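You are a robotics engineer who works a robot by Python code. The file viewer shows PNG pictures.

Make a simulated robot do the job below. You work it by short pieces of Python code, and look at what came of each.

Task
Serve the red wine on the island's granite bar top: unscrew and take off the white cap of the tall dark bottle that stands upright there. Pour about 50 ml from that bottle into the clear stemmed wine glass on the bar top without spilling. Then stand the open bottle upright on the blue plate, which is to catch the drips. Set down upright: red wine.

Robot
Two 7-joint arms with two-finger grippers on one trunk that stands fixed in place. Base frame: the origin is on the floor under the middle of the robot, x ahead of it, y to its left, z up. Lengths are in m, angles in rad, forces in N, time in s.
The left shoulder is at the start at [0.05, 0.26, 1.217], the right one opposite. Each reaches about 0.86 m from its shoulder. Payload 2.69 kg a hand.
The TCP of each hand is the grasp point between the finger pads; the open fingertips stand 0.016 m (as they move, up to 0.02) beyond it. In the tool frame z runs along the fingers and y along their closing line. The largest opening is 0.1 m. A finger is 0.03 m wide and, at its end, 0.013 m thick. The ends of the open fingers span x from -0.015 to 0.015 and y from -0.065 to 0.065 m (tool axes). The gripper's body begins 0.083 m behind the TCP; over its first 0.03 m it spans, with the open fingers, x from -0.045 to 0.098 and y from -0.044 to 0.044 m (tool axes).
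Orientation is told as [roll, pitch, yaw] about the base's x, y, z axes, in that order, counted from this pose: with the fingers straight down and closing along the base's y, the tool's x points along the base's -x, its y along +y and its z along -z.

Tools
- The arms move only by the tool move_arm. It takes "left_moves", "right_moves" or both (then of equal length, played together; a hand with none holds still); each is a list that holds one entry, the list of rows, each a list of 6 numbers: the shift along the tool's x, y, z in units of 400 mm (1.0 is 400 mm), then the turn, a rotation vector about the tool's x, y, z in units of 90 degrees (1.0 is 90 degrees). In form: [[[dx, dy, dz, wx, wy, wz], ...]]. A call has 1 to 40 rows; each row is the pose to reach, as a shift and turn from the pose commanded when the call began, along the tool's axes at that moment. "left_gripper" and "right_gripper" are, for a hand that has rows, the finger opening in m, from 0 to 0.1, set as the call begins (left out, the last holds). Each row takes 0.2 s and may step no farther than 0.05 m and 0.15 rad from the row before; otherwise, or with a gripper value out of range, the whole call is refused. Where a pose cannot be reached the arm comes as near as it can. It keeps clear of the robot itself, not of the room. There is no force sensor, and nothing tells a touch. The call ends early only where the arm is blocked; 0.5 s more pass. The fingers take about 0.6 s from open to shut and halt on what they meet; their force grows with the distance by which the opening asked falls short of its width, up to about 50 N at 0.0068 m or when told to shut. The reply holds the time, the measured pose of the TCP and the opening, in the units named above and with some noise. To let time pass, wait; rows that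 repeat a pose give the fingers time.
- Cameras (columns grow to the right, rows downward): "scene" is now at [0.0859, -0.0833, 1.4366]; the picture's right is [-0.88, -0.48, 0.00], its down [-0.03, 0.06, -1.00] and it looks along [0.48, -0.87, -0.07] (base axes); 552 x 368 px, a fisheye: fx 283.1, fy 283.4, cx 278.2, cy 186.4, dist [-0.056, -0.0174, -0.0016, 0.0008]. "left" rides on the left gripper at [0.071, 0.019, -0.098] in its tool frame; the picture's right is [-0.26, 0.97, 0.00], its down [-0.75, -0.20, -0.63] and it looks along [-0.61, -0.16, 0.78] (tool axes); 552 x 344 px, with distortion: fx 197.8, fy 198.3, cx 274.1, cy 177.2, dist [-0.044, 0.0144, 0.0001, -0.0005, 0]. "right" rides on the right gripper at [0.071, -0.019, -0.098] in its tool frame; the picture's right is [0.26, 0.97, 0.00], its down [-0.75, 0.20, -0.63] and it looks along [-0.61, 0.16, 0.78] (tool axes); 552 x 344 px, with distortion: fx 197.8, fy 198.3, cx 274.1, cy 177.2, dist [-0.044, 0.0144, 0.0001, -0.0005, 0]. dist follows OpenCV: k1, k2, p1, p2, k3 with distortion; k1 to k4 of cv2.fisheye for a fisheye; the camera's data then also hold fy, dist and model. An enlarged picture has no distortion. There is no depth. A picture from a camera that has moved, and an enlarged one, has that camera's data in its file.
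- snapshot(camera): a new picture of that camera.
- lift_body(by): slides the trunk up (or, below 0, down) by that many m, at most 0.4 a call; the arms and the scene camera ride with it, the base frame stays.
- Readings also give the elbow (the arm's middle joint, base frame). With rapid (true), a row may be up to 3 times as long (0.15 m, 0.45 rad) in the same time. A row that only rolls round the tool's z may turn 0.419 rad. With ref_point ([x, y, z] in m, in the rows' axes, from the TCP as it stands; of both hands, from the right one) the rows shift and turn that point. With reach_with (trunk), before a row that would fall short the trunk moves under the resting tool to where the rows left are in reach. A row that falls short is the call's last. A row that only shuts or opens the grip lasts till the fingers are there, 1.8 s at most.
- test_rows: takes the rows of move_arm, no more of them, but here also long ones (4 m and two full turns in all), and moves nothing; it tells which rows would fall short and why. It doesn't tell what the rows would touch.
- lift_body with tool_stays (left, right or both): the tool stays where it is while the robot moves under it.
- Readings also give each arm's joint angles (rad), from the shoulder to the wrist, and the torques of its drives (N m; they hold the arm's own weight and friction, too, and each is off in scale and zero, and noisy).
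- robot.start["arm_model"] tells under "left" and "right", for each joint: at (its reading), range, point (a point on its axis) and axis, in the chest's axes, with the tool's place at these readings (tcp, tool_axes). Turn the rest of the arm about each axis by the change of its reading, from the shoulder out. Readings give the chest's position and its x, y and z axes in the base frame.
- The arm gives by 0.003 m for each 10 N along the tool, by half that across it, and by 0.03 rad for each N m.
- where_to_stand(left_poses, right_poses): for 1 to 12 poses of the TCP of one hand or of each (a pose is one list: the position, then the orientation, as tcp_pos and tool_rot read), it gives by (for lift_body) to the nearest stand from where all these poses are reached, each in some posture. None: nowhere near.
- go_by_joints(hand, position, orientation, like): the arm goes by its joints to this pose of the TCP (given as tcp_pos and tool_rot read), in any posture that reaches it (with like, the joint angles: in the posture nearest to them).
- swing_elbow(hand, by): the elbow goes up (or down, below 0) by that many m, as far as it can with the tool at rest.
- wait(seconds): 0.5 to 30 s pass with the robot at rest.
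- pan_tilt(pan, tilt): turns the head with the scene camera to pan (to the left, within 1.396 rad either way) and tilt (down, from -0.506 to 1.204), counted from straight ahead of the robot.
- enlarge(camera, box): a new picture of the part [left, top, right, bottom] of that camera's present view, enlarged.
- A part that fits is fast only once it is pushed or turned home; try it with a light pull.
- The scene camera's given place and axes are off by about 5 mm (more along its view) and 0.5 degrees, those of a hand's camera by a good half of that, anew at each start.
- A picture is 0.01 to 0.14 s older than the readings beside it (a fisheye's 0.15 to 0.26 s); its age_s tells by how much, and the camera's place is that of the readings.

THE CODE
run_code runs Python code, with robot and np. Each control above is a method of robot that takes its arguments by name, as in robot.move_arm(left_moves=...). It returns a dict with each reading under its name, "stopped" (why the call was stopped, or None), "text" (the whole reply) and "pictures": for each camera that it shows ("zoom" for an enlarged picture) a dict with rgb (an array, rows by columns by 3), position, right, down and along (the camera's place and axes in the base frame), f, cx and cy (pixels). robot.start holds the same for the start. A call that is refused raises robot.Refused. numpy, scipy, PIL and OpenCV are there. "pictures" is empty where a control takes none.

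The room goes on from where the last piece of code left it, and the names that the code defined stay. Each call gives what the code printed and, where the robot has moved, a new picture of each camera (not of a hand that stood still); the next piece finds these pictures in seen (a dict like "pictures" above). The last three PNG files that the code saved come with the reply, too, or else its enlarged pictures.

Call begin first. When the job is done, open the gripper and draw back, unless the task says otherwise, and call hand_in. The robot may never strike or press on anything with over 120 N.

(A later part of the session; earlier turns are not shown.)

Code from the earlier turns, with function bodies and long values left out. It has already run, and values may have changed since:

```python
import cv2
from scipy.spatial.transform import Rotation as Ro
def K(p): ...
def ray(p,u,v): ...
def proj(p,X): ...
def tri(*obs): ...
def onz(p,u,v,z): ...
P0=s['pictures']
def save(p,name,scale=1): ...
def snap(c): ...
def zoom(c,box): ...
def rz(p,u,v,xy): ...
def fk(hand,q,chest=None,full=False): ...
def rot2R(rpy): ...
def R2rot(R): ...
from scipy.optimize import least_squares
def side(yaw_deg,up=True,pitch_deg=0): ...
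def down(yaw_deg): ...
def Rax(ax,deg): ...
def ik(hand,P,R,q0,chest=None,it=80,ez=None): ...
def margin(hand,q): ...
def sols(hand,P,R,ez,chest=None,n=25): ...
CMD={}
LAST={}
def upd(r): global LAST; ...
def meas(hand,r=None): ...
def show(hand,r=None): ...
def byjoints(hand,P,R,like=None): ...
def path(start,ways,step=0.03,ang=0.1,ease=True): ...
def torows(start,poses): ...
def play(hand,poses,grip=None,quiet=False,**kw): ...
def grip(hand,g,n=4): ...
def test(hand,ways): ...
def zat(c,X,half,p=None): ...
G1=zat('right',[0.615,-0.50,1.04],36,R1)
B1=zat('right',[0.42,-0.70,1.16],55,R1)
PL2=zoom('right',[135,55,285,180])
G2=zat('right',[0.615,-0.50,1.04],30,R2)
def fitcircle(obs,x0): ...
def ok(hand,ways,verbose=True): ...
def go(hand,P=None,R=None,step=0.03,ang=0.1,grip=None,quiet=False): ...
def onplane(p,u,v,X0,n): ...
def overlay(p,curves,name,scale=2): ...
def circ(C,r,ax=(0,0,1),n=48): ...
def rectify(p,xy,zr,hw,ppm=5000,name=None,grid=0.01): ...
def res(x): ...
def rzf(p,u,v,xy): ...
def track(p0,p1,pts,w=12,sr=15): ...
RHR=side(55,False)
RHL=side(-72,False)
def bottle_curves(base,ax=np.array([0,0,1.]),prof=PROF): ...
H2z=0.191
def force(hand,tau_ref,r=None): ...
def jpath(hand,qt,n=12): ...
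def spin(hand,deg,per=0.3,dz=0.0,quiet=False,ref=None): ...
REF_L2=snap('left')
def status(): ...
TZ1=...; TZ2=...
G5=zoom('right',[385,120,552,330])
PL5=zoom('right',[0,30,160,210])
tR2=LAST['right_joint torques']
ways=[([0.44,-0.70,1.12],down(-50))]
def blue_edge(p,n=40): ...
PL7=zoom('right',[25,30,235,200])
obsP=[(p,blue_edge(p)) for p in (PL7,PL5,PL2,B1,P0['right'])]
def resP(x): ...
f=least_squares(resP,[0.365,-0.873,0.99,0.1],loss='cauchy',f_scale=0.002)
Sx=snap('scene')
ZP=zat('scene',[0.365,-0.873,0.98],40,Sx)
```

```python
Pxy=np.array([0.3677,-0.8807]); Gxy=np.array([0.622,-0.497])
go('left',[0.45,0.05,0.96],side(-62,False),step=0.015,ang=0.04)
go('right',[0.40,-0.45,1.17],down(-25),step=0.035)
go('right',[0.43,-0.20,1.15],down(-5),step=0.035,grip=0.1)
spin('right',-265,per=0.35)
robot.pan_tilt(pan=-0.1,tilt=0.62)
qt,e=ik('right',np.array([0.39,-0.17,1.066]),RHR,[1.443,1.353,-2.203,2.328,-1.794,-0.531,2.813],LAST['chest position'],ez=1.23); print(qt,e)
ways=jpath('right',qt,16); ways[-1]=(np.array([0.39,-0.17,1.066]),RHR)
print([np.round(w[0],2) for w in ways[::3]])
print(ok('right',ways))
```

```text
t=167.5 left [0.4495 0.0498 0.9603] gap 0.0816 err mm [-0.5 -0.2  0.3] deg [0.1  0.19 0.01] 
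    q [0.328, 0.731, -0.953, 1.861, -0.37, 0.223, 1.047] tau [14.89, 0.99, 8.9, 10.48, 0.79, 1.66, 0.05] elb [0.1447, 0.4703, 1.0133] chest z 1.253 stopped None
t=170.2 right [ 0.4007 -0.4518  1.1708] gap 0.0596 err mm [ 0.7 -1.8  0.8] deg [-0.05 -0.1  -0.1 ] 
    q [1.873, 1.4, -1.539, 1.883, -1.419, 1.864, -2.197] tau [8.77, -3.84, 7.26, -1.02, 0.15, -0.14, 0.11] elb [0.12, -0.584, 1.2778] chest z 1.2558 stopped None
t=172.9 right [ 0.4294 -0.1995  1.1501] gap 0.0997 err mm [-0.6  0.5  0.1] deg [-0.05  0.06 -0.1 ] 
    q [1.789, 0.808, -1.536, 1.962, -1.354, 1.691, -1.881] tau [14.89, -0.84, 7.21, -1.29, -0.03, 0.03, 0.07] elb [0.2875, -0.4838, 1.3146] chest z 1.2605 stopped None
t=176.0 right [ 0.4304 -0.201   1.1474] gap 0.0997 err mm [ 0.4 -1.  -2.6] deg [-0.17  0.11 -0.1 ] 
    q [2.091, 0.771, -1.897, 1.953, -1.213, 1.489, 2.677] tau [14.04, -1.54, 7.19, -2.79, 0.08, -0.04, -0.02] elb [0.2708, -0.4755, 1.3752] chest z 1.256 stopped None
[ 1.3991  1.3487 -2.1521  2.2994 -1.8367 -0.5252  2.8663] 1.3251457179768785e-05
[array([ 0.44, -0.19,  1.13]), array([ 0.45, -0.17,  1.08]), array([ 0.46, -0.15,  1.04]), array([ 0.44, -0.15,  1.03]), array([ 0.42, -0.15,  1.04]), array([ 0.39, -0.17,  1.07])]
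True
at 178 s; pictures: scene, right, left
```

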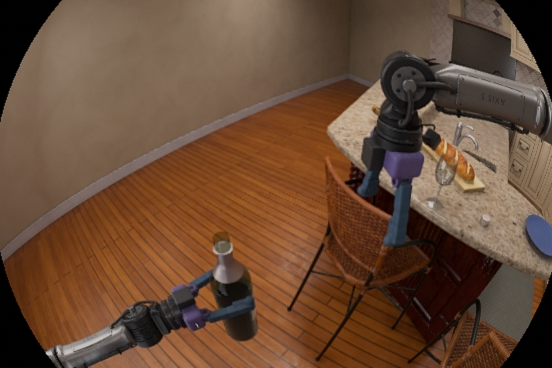

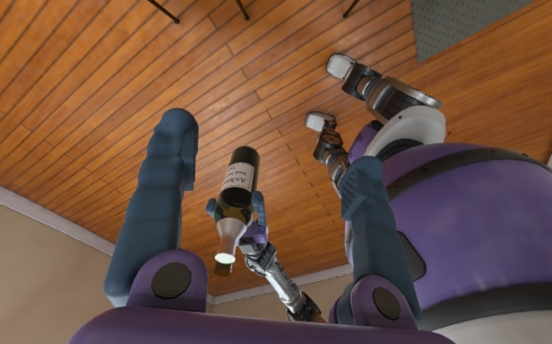

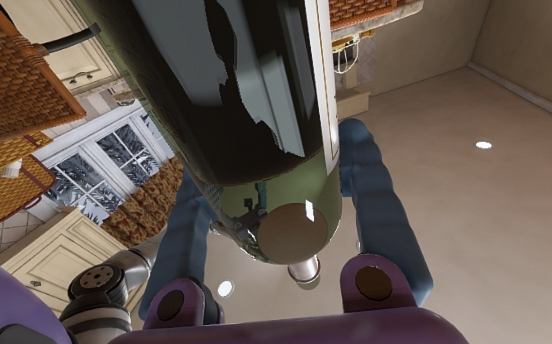

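```python
play('right',path(CMD['right'],ways,step=0.04,ang=0.13,ease=False))
go('left',[0.4605,-0.064,1.123],RHL,step=0.015,ang=0.04)
upd(robot.wait(seconds=0.5)); show('left')
P,R=meas('left'); axB=-R[:,0]; base=P-0.002*R[:,2]-axB*H2z+[-0.001,0,0]; print(base,axB)
PROF=[(0.0,0.0395),(0.10,0.0395),(0.166,0.0395),(0.216,0.0395),(0.307,0.0165),(0.332,0.0136)]
Ra=snap('right'); overlay(Ra,bottle_curves(base,axB,PROF),'a.png')
Sx=snap('scene'); Zs=zat('scene',base+0.17*axB,95,Sx); overlay(Zs,bottle_curves(base,axB,PROF),'b.png',1.5)
print(track(REF_L2,snap('left'),[(335,168)],w=10,sr=12))
```

```text
t=181.6 right [ 0.389  -0.1721  1.0648] gap 0.0997 err mm [-1.  -2.1 -1.2] deg [-0.23  0.15  0.06] 
    q [-0.264, 1.042, -0.258, 2.297, -0.66, 0.23, 1.487] tau [4.83, 7.33, 5.16, 5.3, 0.22, 0.08, 0.02] elb [0.0237, -0.544, 1.0872] chest z 1.2568 stopped None
t=185.4 left [ 0.4588 -0.0632  1.1213] gap 0.0816 err mm [-1.7  0.8 -1.7] deg [-0.21  0.07 -0.25] 
    q [1.068, 0.627, -1.422, 1.969, -0.223, -0.051, 1.361] tau [19.96, -1.28, 13.17, 5.85, -0.16, 0.83, -0.06] elb [0.2956, 0.439, 1.125] chest z 1.2567 stopped None
t=185.9 left [ 0.459  -0.063   1.1213] gap 0.0816 err mm [-1.5  1.  -1.7] deg [-0.16  0.01 -0.14] 
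    q [1.066, 0.627, -1.422, 1.97, -0.223, -0.052, 1.361] tau [19.5, -1.13, 13.39, 5.78, -0.12, 0.81, -0.05] elb [0.2956, 0.439, 1.125] chest z 1.2567 stopped None
[ 0.4574 -0.0616  0.9303] [0.0002 0.0028 1.    ]
[(0.0, -0.3, 0.93)]
at 186 s; pictures: scene, right, left, a.png, b.png
```

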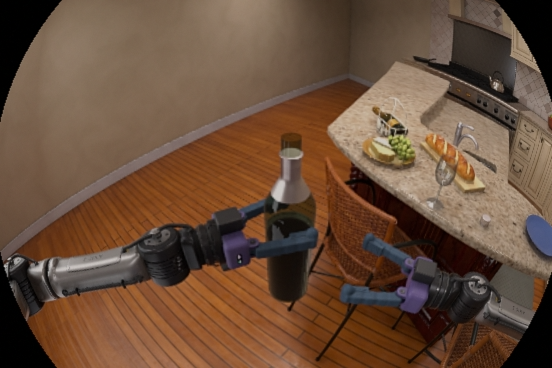

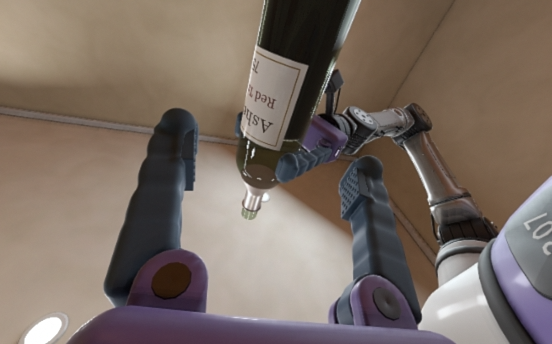

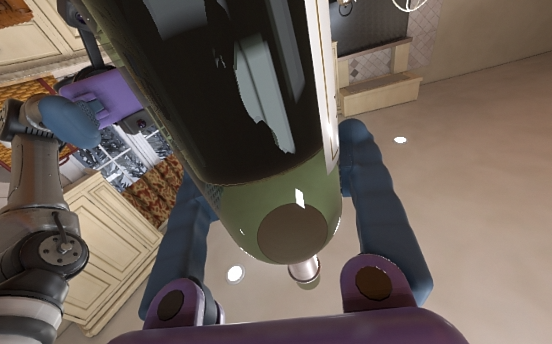

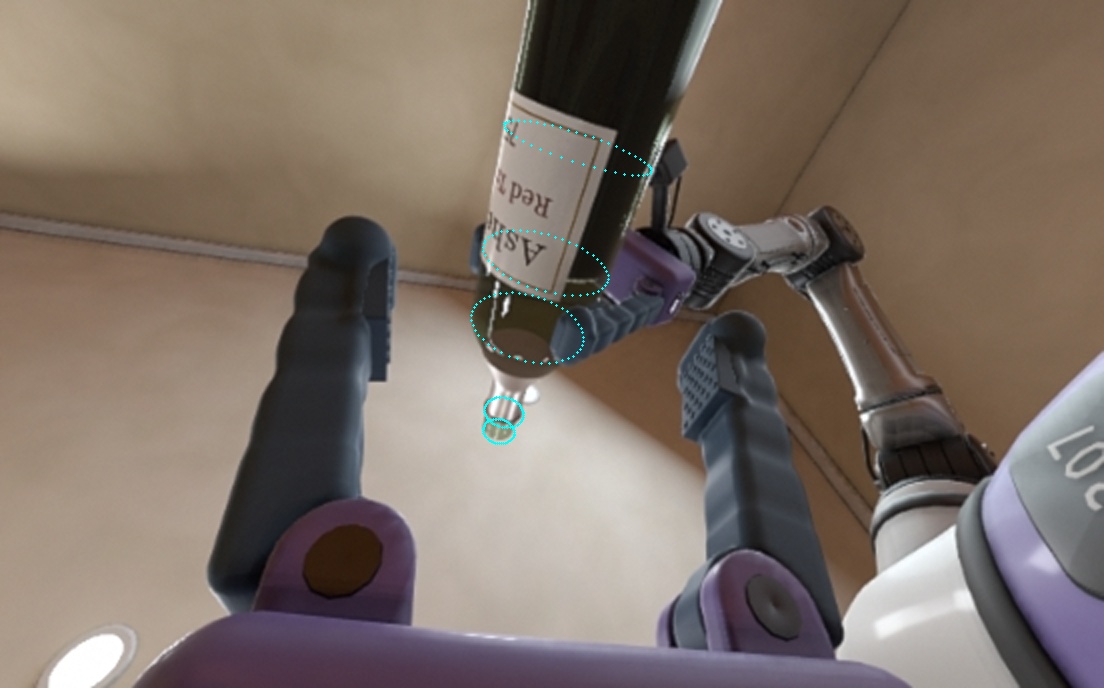

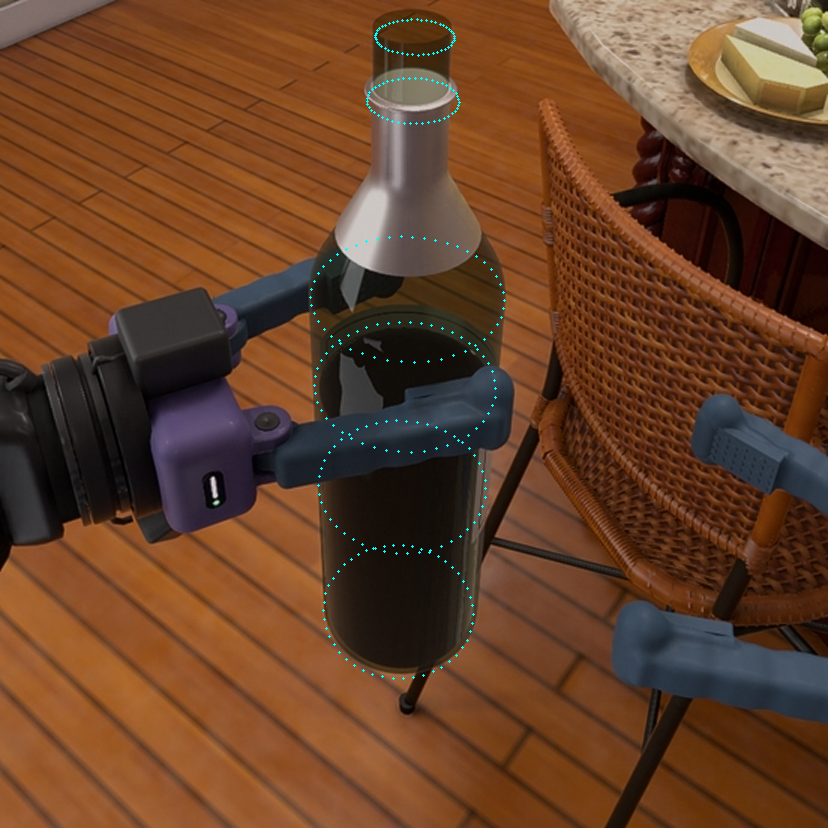

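```python
H3z=0.137
Rgp=base+axB*H3z+0.002*RHR[:,2]
go('right',Rgp-0.05*RHR[:,2],RHR,step=0.02)
go('right',Rgp,RHR,step=0.012)
e=Rgp-meas('right')[0]
if np.linalg.norm(e)>0.0015: go('right',CMD['right'][0]+0.5*e,step=0.002)
Ra=snap('right'); overlay(Ra,bottle_curves(base,axB,PROF),'a.png')
tR0=LAST['right_joint torques']; tL0=LAST['left_joint torques']
r=upd(robot.move_arm(right_moves=[[[0,0,0,0,0,0]]],right_gripper=0.0)); upd(robot.wait(seconds=0.5)); show('right'); show('left')
REF_R=snap('right'); print(force('right',tR0),force('left',tL0))
```

```text
t=187.7 right [ 0.4277 -0.1013  1.066 ] gap 0.0997 err mm [-2.1 -0.7 -1.3] deg [-0.13  0.17  0.12] 
    q [0.333, 1.002, -0.871, 2.227, -0.703, -0.037, 1.573] tau [8.43, 6.41, 5.67, 5.15, 0.09, -0.04, 0.04] elb [0.1258, -0.5312, 1.0821] chest z 1.2567 stopped None
t=189.6 right [ 0.4601 -0.0602  1.066 ] gap 0.0997 err mm [ 1.6 -0.6 -1.3] deg [-0.13  0.1   0.12] 
    q [0.593, 0.894, -1.103, 2.131, -0.627, -0.131, 1.538] tau [10.64, 4.23, 6.26, 4.9, -0.04, 0.08, 0.04] elb [0.1814, -0.5054, 1.0799] chest z 1.2567 stopped None
t=190.1 right [ 0.4587 -0.0602  1.0674] gap 0.0997 err mm [ 1.  -0.9 -0.5] deg [-0.13  0.1   0.  ] 
    q [0.599, 0.894, -1.11, 2.136, -0.623, -0.138, 1.534] tau [10.48, 3.55, 6.24, 4.93, -0.03, -0.07, 0.02] elb [0.1814, -0.507, 1.0812] chest z 1.2567 stopped None
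t=191.7 right [ 0.4584 -0.0602  1.0675] gap 0.0803 err mm [ 0.7 -0.9 -0.4] deg [-0.09  0.04  0.18] 
    q [0.595, 0.894, -1.11, 2.138, -0.625, -0.14, 1.532] tau [9.55, 4.53, 5.04, 4.65, -0.14, 0.21, -0.09] elb [0.1782, -0.5054, 1.0811] chest z 1.2567 stopped None
t=191.7 left [ 0.459  -0.0624  1.1212] gap 0.0816 err mm [-1.5  1.6 -1.8] deg [-0.17 -0.14 -0.09] 
    q [1.065, 0.627, -1.421, 1.97, -0.225, -0.051, 1.36] tau [21.1, -1.8, 14.8, 5.74, -0.03, 0.58, 0.05] elb [0.2957, 0.4333, 1.1236] chest z 1.2567 stopped None
[-2.8 -2.2 -1.8] [ 1.8 -0.5  2.7]
at 192 s; pictures: scene, right, left, a.png
```

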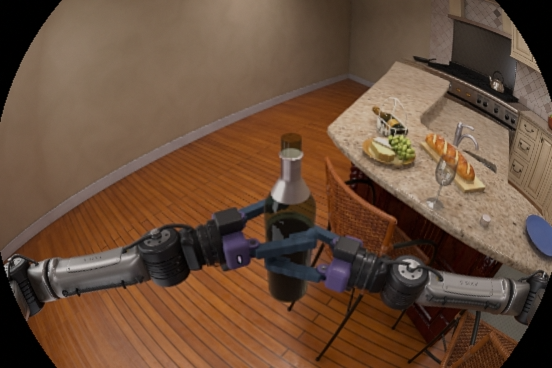

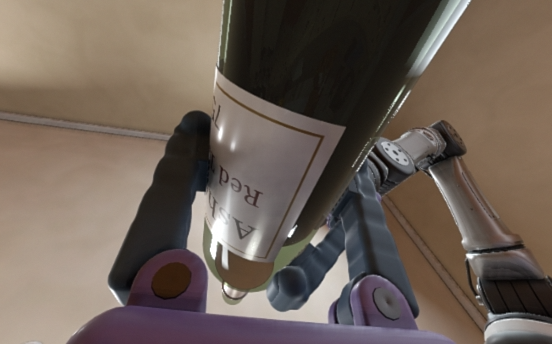

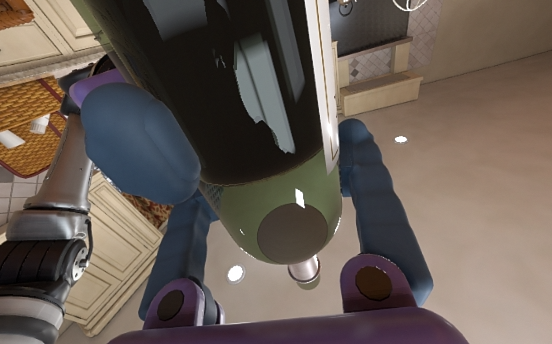

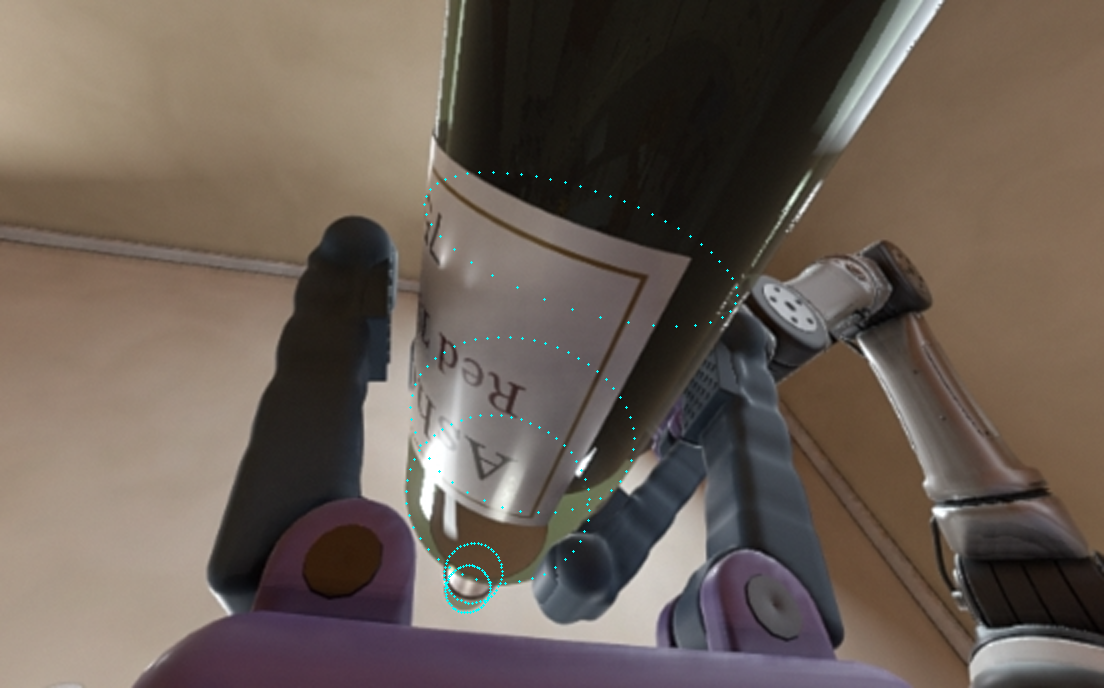

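```python
TP=[(322,146),(238,188)]
z0=CMD['right'][0][2]
for i in range(9):
    go('right',CMD['right'][0]+[0,0,0.003],step=0.002,quiet=True)
    F=force('right',tR0); tr=track(REF_R,snap('right'),TP,w=10,sr=20)
    print('R',meas('right')[0],LAST['right_finger_gap'],F,' L',force('left',tL0),'dz',round(meas('left')[0][2]-meas('right')[0][2],4),tr)
    if F[2]>21 or abs(tr[0][1])>3: break
```

```text
R [ 0.4594 -0.0603  1.0697] 0.0803 [-4.3 -2.6  4.2]  L [ 2.   0.1 -3.8] dz 0.0527 [(0.0, 0.1, 1.0), (-0.0, 0.0, 1.0)]
R [ 0.4587 -0.0601  1.0713] 0.0803 [-1.5 -0.4 12.5]  L [  1.1   1.1 -11.8] dz 0.053 [(0.0, 0.1, 1.0), (0.0, 0.0, 1.0)]
R [ 0.4589 -0.0593  1.0722] 0.0803 [-3.1 -2.  21.7]  L [  1.3  -1.4 -19.8] dz 0.055 [(0.0, 0.1, 1.0), (-0.0, 0.0, 1.0)]
at 194 s; pictures: scene, right, left
```

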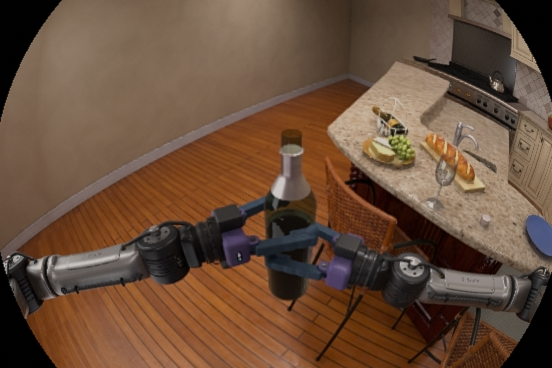

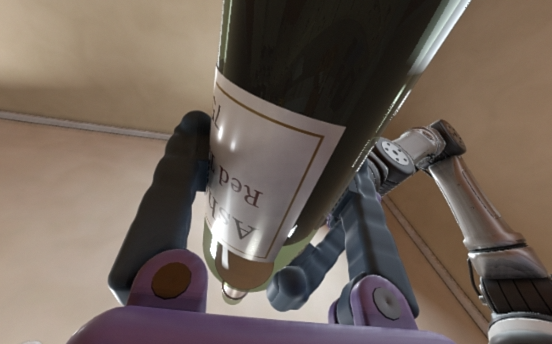

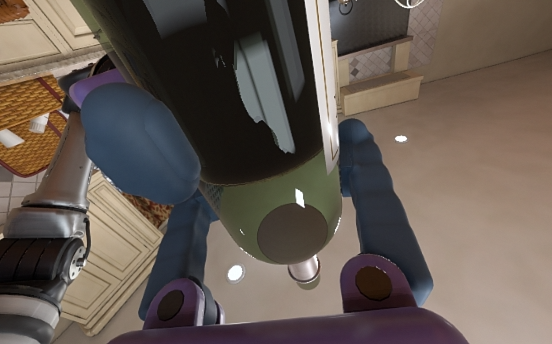

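```python
go('right',CMD['right'][0]+[0,0,-0.003],step=0.002,quiet=True); print(force('right',tR0))
r=upd(robot.move_arm(left_moves=[[[0,0,0,0,0,0]]],left_gripper=0.1)); upd(robot.wait(seconds=1.0))
print(force('right',tR0),track(REF_R,snap('right'),TP,w=10,sr=20))
go('left',CMD['left'][0]-0.15*RHL[:,2],step=0.02)
upd(robot.wait(seconds=0.5)); show('right')
PH,RH=meas('right'); axB=-RH[:,0]; base=PH-0.002*RH[:,2]-axB*H3z
L3=zoom('left',[170,0,380,230]); Sx=snap('scene'); Zs=zat('scene',base+0.17*axB,95,Sx)
a=rectify(L3,base[:2],(1.02,1.30),0.06,ppm=3000); b=rectify(Zs,base[:2],(1.02,1.30),0.06,ppm=3000); save(np.hstack([a,b]),'a.png'); print(base,axB,L3['position'],Zs['position'])
```

```text
[-1.5  1.4 16.9]
[-1.4 -2.  12.4] [(0.0, 0.1, 1.0), (0.0, 0.0, 1.0)]
t=199.3 left [0.4136 0.0786 1.1231] gap 0.1 err mm [-0.5 -0.1  0.1] deg [-0.09  0.05 -0.19] 
    q [0.834, 1.091, -1.208, 2.203, -0.168, 0.204, 1.293] tau [10.36, 3.76, 6.95, 3.6, 0.33, 0.42, -0.08] elb [0.1804, 0.5433, 1.1496] chest z 1.2567 stopped None
t=199.8 right [ 0.458  -0.0592  1.0707] gap 0.0803 err mm [ 0.3  0.1 -3.2] deg [-0.15  0.06  0.23] 
    q [0.618, 0.901, -1.124, 2.149, -0.604, -0.152, 1.527] tau [15.19, 1.76, 11.34, 8.62, -0.45, 0.1, 0.05] elb [0.185, -0.5056, 1.0823] chest z 1.2567 stopped None
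[ 0.4567 -0.0612  0.9337] [0.0011 0.0026 1.    ] [0.4015 0.1783 1.052 ] [ 0.1312 -0.0093  1.4241]
at 200 s; pictures: scene, right, left, a.png
```

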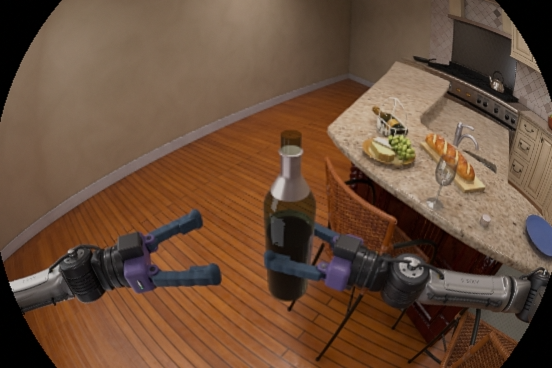

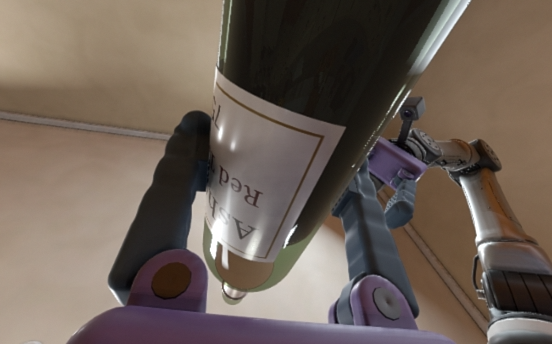

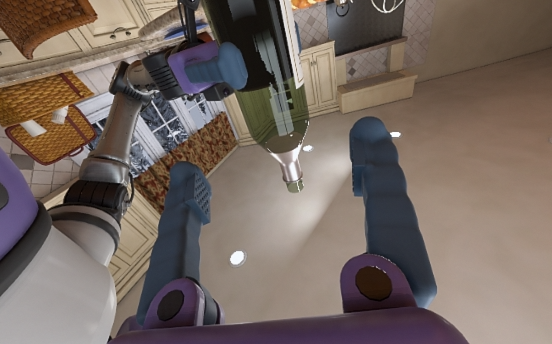

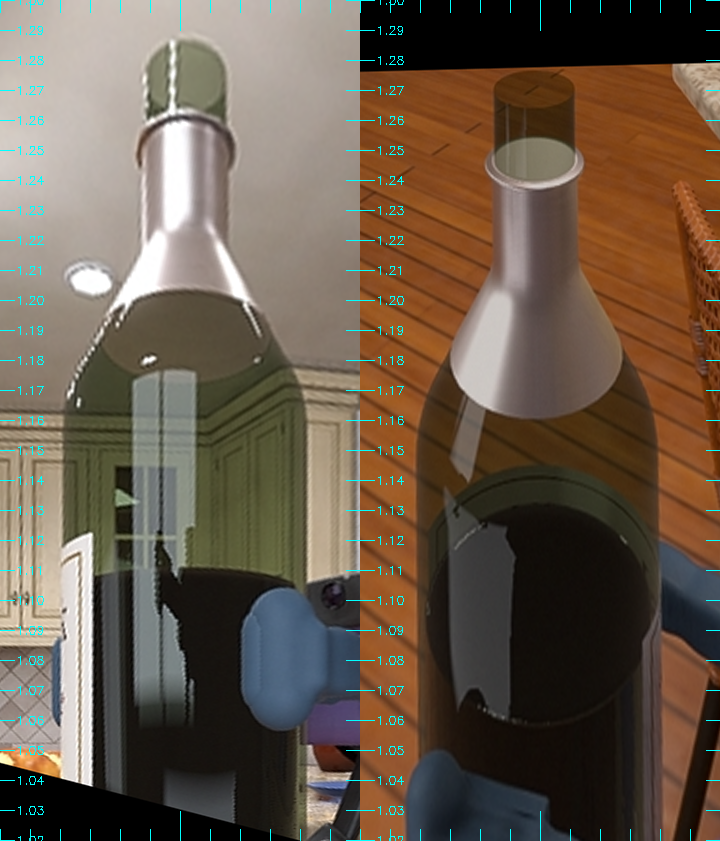

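```python
LV0=zoom('right',[225,195,325,295]); LVL3=L3; LVpose=(meas('left'),meas('right'))
hs=np.arange(0.006,0.337,0.001); rin=np.interp(hs,[0,0.222,0.235,0.25,0.275,0.337],[0.0373,0.0373,0.035,0.027,0.0125,0.012])
def vol_at(th):
    th=np.radians(th); zl=0.337*np.cos(th)-0.012*np.sin(th); d=np.clip((zl-hs*np.cos(th))/np.sin(th)/rin,-1,1)
    return float(np.sum(rin**2*(np.pi-np.arccos(d)+d*np.sqrt(1-d*d)))*0.001*1e6)
print('now',np.pi*3.73**2*(16.7-0.6),[(t,round(vol_at(t))) for t in (70,75,78,80,81,82,83,84,85,86,87)])
LIP=np.array([-0.200,0,-0.001]); yawP=-40; RP0=side(yawP,False); DP=RP0[:,1].copy(); print('pour direction',DP)
def pourpose(L,th):
    R=RP0@Rax([0,0,1],-th); return np.array(L)-R@LIP,R
LG=np.r_[Gxy,0]-0.004*DP
r=upd(robot.swing_elbow(hand='right',by=0.09)); show('right')
ways=[([0.44,-0.30,1.18],side(28,False)),([0.43,-0.54,1.21],side(-15,False)),([0.48,-0.665,1.21],RP0),pourpose(LG+[0,0,1.26]-0.02*DP,55),pourpose(LG+[0,0,1.175],72),pourpose(LG+[0,0,1.137],82),pourpose(LG+[0,0,1.137],95)]
print([w[0] for w in ways]); print(ok('right',ways))
```

```text
now 703.7094973250837 [(70, 1080), (75, 1033), (78, 979), (80, 922), (81, 883), (82, 833), (83, 776), (84, 714), (85, 649), (86, 583), (87, 515)]
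pour direction [0.6428 0.766  0.    ]
t=201.3 right [ 0.4577 -0.0594  1.0701] gap 0.0803 err mm [-0.  -0.1 -3.8] deg [-0.19  0.1   0.12] 
    q [1.161, 0.946, -1.752, 2.147, -1.166, -0.433, 2.285] tau [16.34, 0.76, 12.81, 6.03, -0.94, -2.39, 0.01] elb [0.2392, -0.516, 1.1707] chest z 1.2568 stopped None
[[0.44, -0.3, 1.18], [0.43, -0.54, 1.21], [0.48, -0.665, 1.21], array([ 0.502 , -0.6415,  1.1453]), array([ 0.4979, -0.6464,  1.1132]), array([ 0.4929, -0.6524,  1.1092]), array([ 0.4921, -0.6533,  1.1544])]
True
at 201 s; pictures: scene, right, left, 389_zoom.png
```

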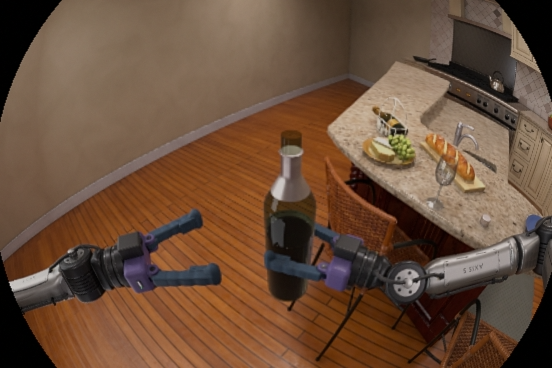

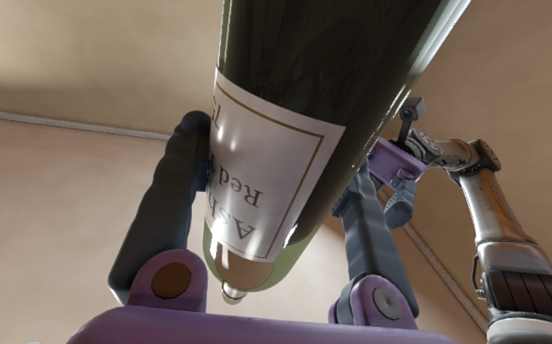

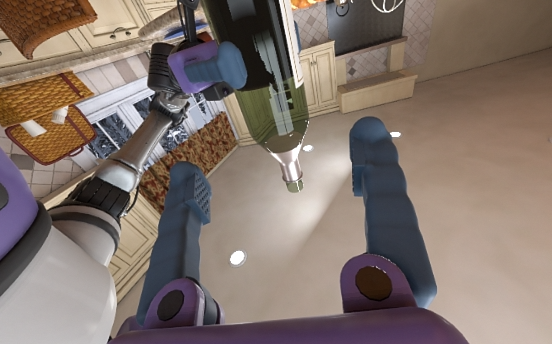

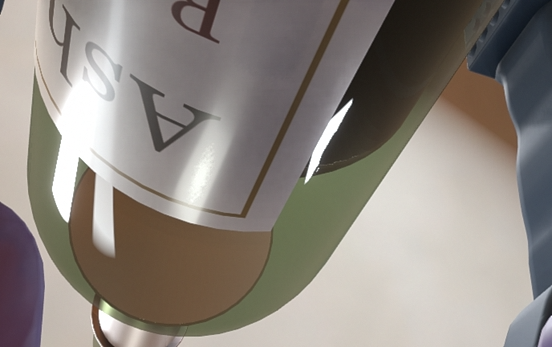

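```python
for w in ways[:3]: go('right',*w,step=0.02,ang=0.06)
print(track(REF_R,snap('right'),TP,w=10,sr=20))
CAMT=np.array([0.071,0.019,-0.098]); ALT=np.array([-0.6081,-0.1643,0.7767])
def lookpose(C,T,up=False):
    C=np.array(C,float); a=np.array(T)-C; a/=np.linalg.norm(a)
    R=Ro.align_vectors([a,[0,0,1.]],[ALT,[0.78,0,0.62] if up else [-0.78,0,-0.62]],weights=[100,1])[0].as_matrix()
    return C-R@CAMT,R
for C in ([0.54,-0.19,1.10],[0.50,-0.21,1.10]):
    Pl,Rl=lookpose(C,np.r_[Gxy,1.10]); print(Pl,Rl[:,2],np.linalg.norm(Pl-0.205*Rl[:,2]-[0.05,0.26,1.257]),ok('left',[(Pl,Rl)]))
robot.pan_tilt(pan=-0.8,tilt=0.42)
```

```text
t=205.2 right [ 0.4402 -0.2995  1.1794] gap 0.0803 err mm [ 0.2  0.5 -0.6] deg [0.1  0.   0.07] 
    q [1.292, 1.738, -1.632, 2.447, -1.009, -0.349, 2.379] tau [9.34, 3.83, 11.02, 2.83, -0.79, -2.55, 0.08] elb [0.0163, -0.5877, 1.2645] chest z 1.2546 stopped None
t=209.5 right [ 0.4323 -0.5392  1.2096] gap 0.0803 err mm [ 2.3  0.8 -0.4] deg [0.02 0.16 0.33] 
    q [1.154, 2.016, -1.445, 2.328, -0.466, -0.653, 2.082] tau [6.72, 7.14, 12.97, -0.49, -1.75, -1.79, 0.1] elb [-0.0648, -0.5651, 1.3056] chest z 1.2546 stopped None
t=212.3 right [ 0.4802 -0.6666  1.2091] gap 0.0803 err mm [ 0.2 -1.6 -0.9] deg [ 0.27 -0.19  0.06] 
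    q [1.089, 1.761, -1.297, 1.986, -0.161, -0.951, 1.847] tau [11.04, 9.04, 14.49, -0.49, -2.53, -1.0, 0.04] elb [0.0152, -0.5892, 1.2779] chest z 1.2542 stopped None
[(-6.2, 12.5, 0.87), (0.1, -0.0, 0.79)]
[ 0.5727 -0.308   1.0955] [ 0.3247 -0.7171 -0.6167] 0.621674421949342 True
[ 0.5489 -0.3222  1.0955] [ 0.4222 -0.6644 -0.6167] 0.6084444996718681 True
at 214 s; pictures: scene, right, left
```

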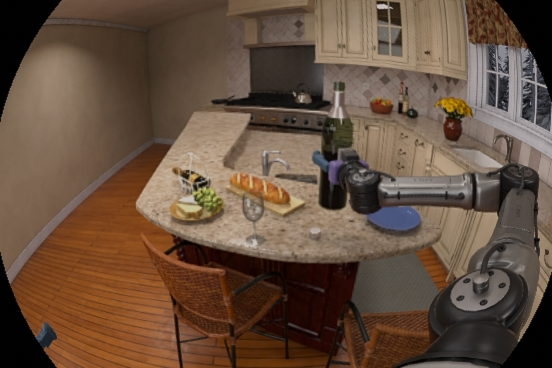

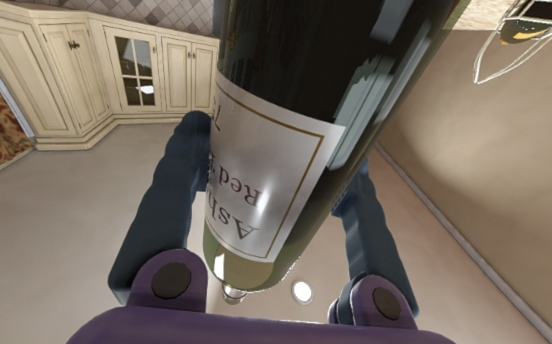

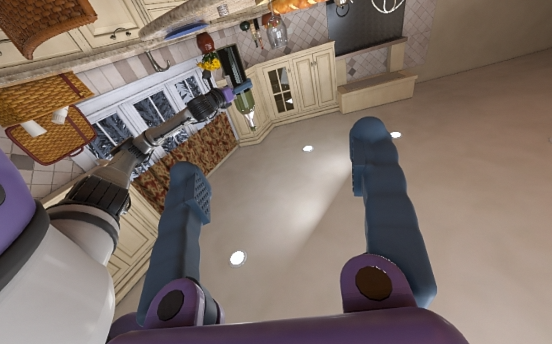

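```python
Pl,Rl=lookpose([0.545,-0.185,1.085],np.r_[Gxy,1.09])
go('left',Pl+[0,0.03,0.03],Rl,step=0.03); go('left',Pl,Rl,step=0.015)
upd(robot.wait(seconds=0.7))
Ls=snap('left'); g=proj(Ls,np.r_[Gxy,1.095])[0]; print(g)
LBOX=[int(g[0]-46),int(g[1]-42),int(g[0]+46),int(g[1]+42)]
GL0=zoom('left',[int(g[0]-70),int(g[1]-44),int(g[0]+70),int(g[1]+44)]); print(GL0['rgb'].shape,GL0['f'])
Sx=snap('scene'); g=proj(Sx,np.r_[Gxy,1.09])[0]; SBOX=[int(g[0]-30),int(g[1]-32),int(g[0]+34),int(g[1]+32)]
GS0=zoom('scene',SBOX)
save(np.hstack([rectify(GL0,Gxy,(1.02,1.17),0.055),rectify(GS0,Gxy,(1.02,1.17),0.055)]),'a.png')
```

```text
t=218.0 left [ 0.5762 -0.2744  1.1101] gap 0.1 err mm [ 0.8 -0.8 -2.3] deg [-0.02  0.1   0.04] 
    q [1.951, -0.41, -2.377, 0.923, -0.01, 0.284, 2.423] tau [18.74, 4.21, 3.95, -5.14, 0.25, -0.55, -0.07] elb [0.3345, 0.1163, 1.3515] chest z 1.2544 stopped None
t=219.7 left [ 0.5765 -0.3044  1.0819] gap 0.1 err mm [ 1.1 -0.8 -0.5] deg [0.04 0.12 0.04] 
    q [1.667, -0.408, -2.009, 0.735, -0.962, 0.414, 2.916] tau [18.71, 1.07, 4.85, -2.22, 0.21, -0.78, 0.02] elb [0.3455, 0.113, 1.2737] chest z 1.2569 stopped None
[274.3702 180.3606]
(347, 552, 3) 773.9
at 220 s; pictures: scene, left, a.png
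```

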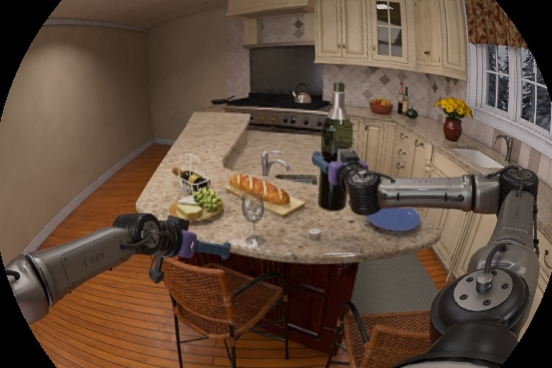

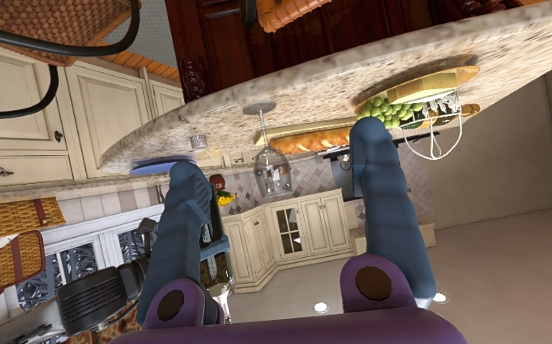

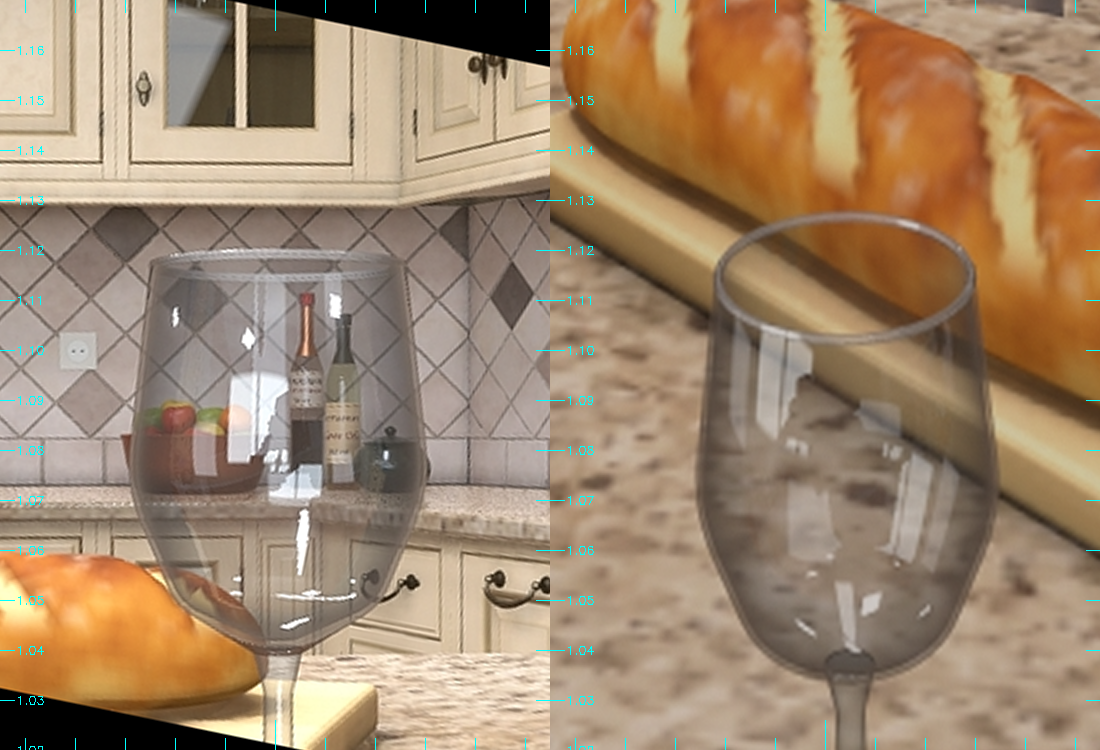

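```python
ST={'L':CMD['right'][0]+CMD['right'][1]@LIP,'th':0.0}
def tiltposes(L,th,dth=3.0,dl=0.015,ease=True):
    L0,t0=ST['L'],ST['th']; L=np.array(L,float)
    n=max(1,int(np.ceil(max(abs(th-t0)/dth,np.linalg.norm(L-L0)/dl)-1e-6)))
    if ease and n>3: w=np.r_[0.3,0.7,np.ones(n-1),0.7,0.3]; ss=np.cumsum(w)/w.sum()
    else: ss=np.arange(1,n+1)/n
    return [pourpose(L0+(L-L0)*t,t0+(th-t0)*t) for t in ss]
def lipnow():
    P,R=meas('right'); return P+R@LIP,float(np.degrees(np.arccos(-R[2,0])))
def tilt(L,th,dth=3.0,dl=0.015,quiet=False,ease=True):
    L=ST['L'] if L is None else L
    r=play('right',tiltposes(L,th,dth,dl,ease),quiet=True); ST['L']=np.array(L,float); ST['th']=th
    if not quiet:
        l,t=lipnow(); print('t=%.1f cmd %.2f meas %.2f lip'%(LAST['t'],th,t),l,'err',np.round((l-ST['L'])*1000,1),'gap',LAST['right_finger_gap'])
    return r
tilt(LG-0.07*DP+[0,0,1.345],35,dth=3)
tilt(LG-0.01*DP+[0,0,1.245],60,dth=2.5); show('right')
Sx=snap('scene'); Zs=zat('scene',meas('right')[0]+0.04*DP,90,Sx)
Rz=snap('right')
```

```text
t=223.6 cmd 35.00 meas 34.88 lip [ 0.577  -0.5546  1.345 ] err [ 2.6 -0.9 -0. ] gap 0.0803
t=226.6 cmd 60.00 meas 59.92 lip [ 0.6132 -0.5075  1.2447] err [ 0.2  0.2 -0.3] gap 0.0803
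t=226.6 right [ 0.5029 -0.6409  1.1445] gap 0.0803 err mm [ 0.5  0.2 -0.5] deg [0.18 0.09 0.19] 
    q [0.979, 1.618, -1.347, 1.936, -0.311, -1.073, 0.927] tau [12.81, 11.0, 13.86, 0.08, -2.73, -1.39, -0.2] elb [0.0561, -0.5912, 1.2591] chest z 1.2572 stopped None
at 227 s; pictures: scene, right, 417_zoom.png
```

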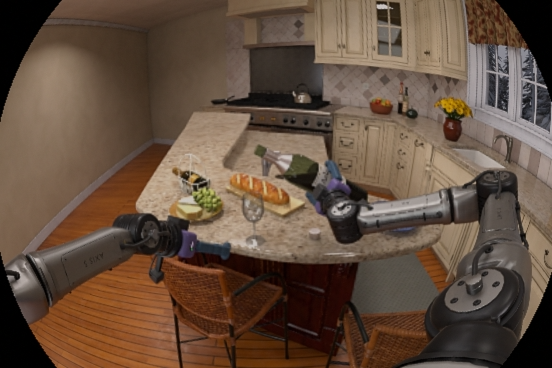

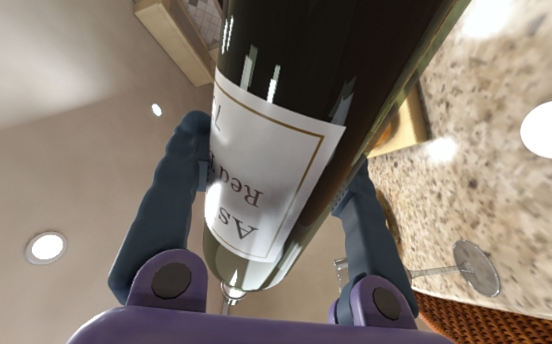

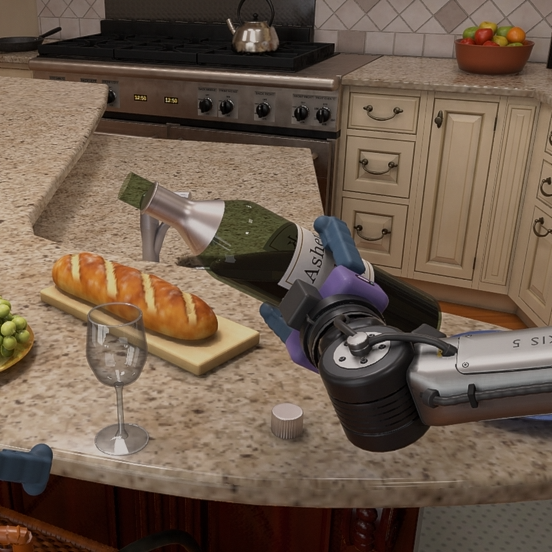

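```python
tilt(LG+[0,0,1.18],71,dth=1.5,dl=0.008)
tilt(LG+[0,0,1.150],76,dth=0.8,dl=0.005); show('right')
upd(robot.wait(seconds=0.5)); print(lipnow())
LB2=[204,146,344,234]
def look(name='a.png',zr=(1.02,1.18),hw=0.055):
    a=zoom('left',LB2); b=zoom('scene',SBOX)
    im=np.hstack([rectify(a,Gxy,zr,hw),rectify(b,Gxy,zr,hw)]); save(im,name); return a,b
a,b=look()
Zs=zat('scene',meas('right')[0]+0.06*DP,75,Sx); save(Zs,'b.png',1.5)
```

```text
t=229.3 cmd 71.00 meas 70.81 lip [ 0.6196 -0.5002  1.1799] err [ 0.2 -0.2 -0.1] gap 0.0803
t=231.6 cmd 76.00 meas 76.19 lip [ 0.6227 -0.5015  1.1477] err [ 3.3 -1.4 -2.3] gap 0.0803
t=231.6 right [ 0.4978 -0.6502  1.1   ] gap 0.0803 err mm [ 2.3 -0.8 -1.6] deg [ 0.03  0.33 -0.26] 
    q [0.901, 1.583, -1.395, 1.878, -0.412, -1.096, 0.773] tau [12.96, 11.63, 13.25, -0.3, -2.59, -1.89, -0.16] elb [0.0664, -0.5871, 1.25] chest z 1.2572 stopped None
(array([ 0.6227, -0.5016,  1.1479]), 76.13442135783407)
at 232 s; pictures: scene, right, a.png, b.png
```

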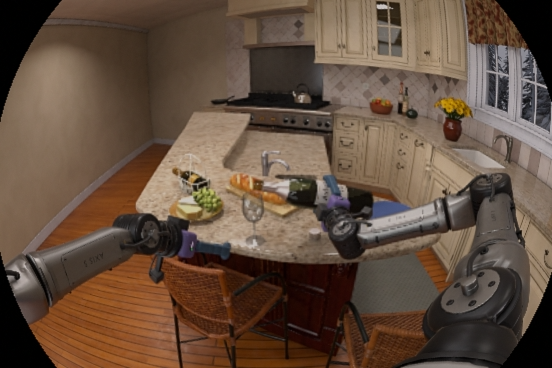

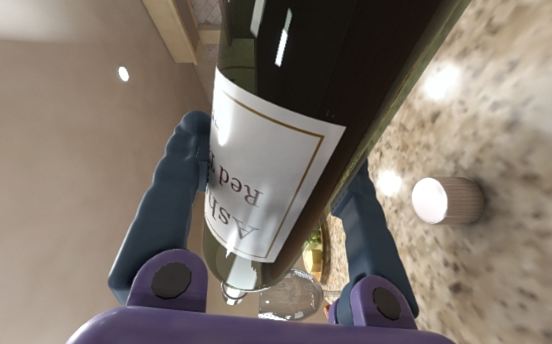

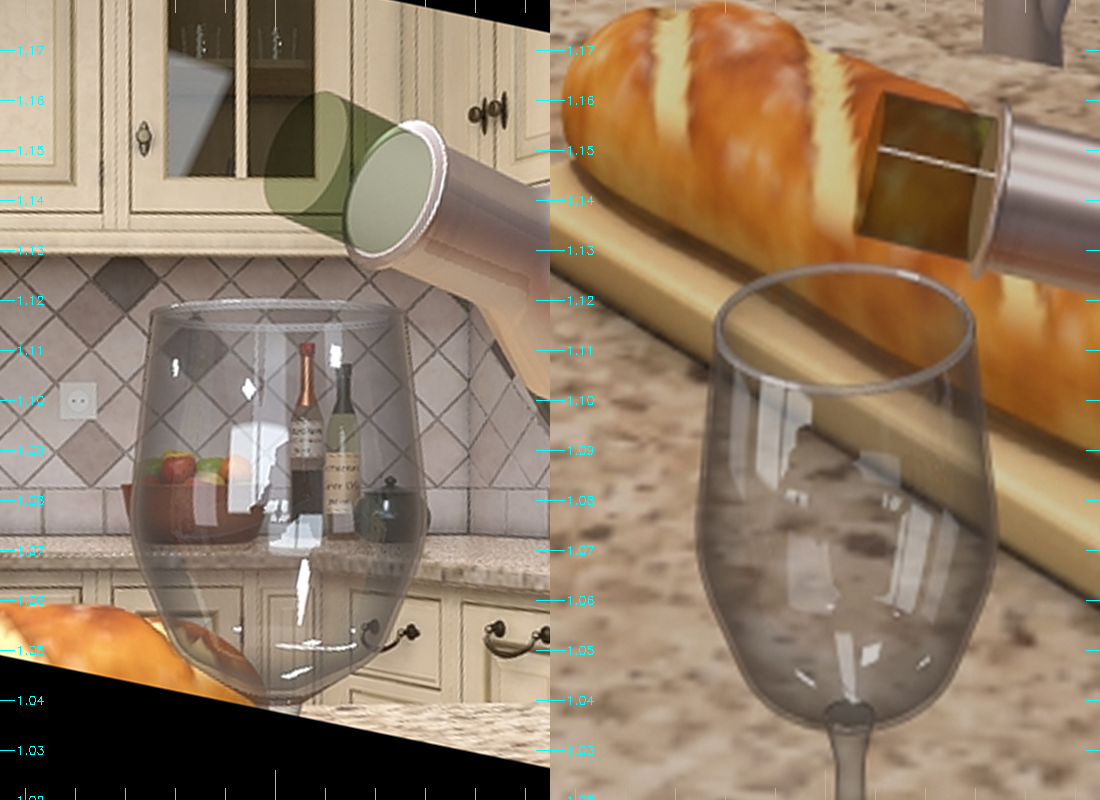

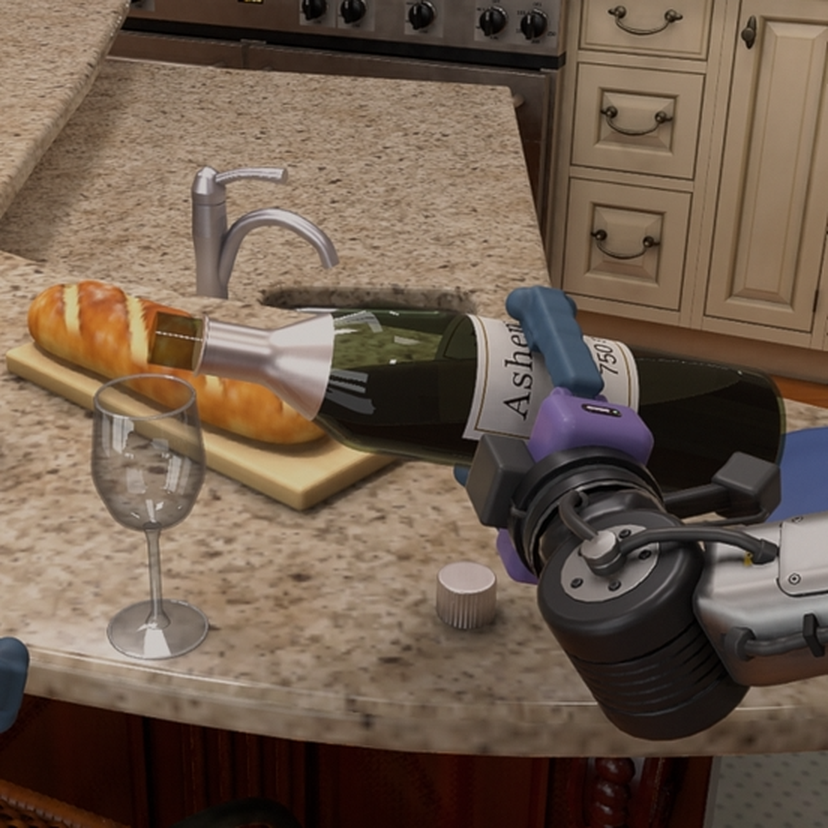

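```python
LP=np.array([0.6245,-0.5015,1.1435])
LB2=[204,134,344,222]
ZR=(1.035,1.165); HW=0.04; PPM=4000
def gl():
    a=zoom('left',LB2); return rectify(a,Gxy,ZR,HW,ppm=PPM,grid=0)
def zrow(z): return int(round((ZR[1]-z)*PPM))
def ucol(u): return int(round((u+HW)*PPM))
tilt(LP+[0,0,0.003],79,dth=0.6,dl=0.003)
E0=gl().astype(float); E1=gl().astype(float)
def change(im):
    d=cv2.GaussianBlur(np.abs(cv2.GaussianBlur(im.astype(float),(0,0),1.5)-cv2.GaussianBlur(E0,(0,0),1.5)).max(2),(0,0),1)
    return int((d[zrow(1.112):zrow(1.040),ucol(-0.028):ucol(0.029)]>28).sum())
print('noise',change(E1))
frames=[]
for th in (80,81,81.5,82,82.5,83):
    tilt(LP,th,dth=0.6,dl=0.003); im=gl(); frames.append(im); c=change(im); print('   change',c)
    if c>150:
        tilt(LP+[0,0,0.003],th-5,dth=2.5); break
frames.append(gl())
save(np.hstack(frames[-4:]),'a.png')
Zs=zat('scene',meas('right')[0]+0.09*DP,60,Sx); save(Zs,'b.png',1.5)
```

```text
t=234.0 cmd 79.00 meas 78.88 lip [ 0.6247 -0.5016  1.1451] err [ 0.2 -0.1 -1.4] gap 0.0803
noise 0
t=234.8 cmd 80.00 meas 80.09 lip [ 0.6258 -0.5018  1.1425] err [ 1.3 -0.3 -1. ] gap 0.0803
   change 14
t=235.5 cmd 81.00 meas 80.72 lip [ 0.6255 -0.5019  1.143 ] err [ 1.  -0.4 -0.5] gap 0.0803
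   change 0
t=236.4 cmd 81.50 meas 81.35 lip [ 0.6252 -0.5012  1.1433] err [ 0.7  0.3 -0.2] gap 0.0803
   change 8449
t=237.7 cmd 76.50 meas 76.54 lip [ 0.6266 -0.5012  1.1456] err [ 2.1  0.3 -0.9] gap 0.0803
at 238 s; pictures: scene, right, a.png, b.png
```

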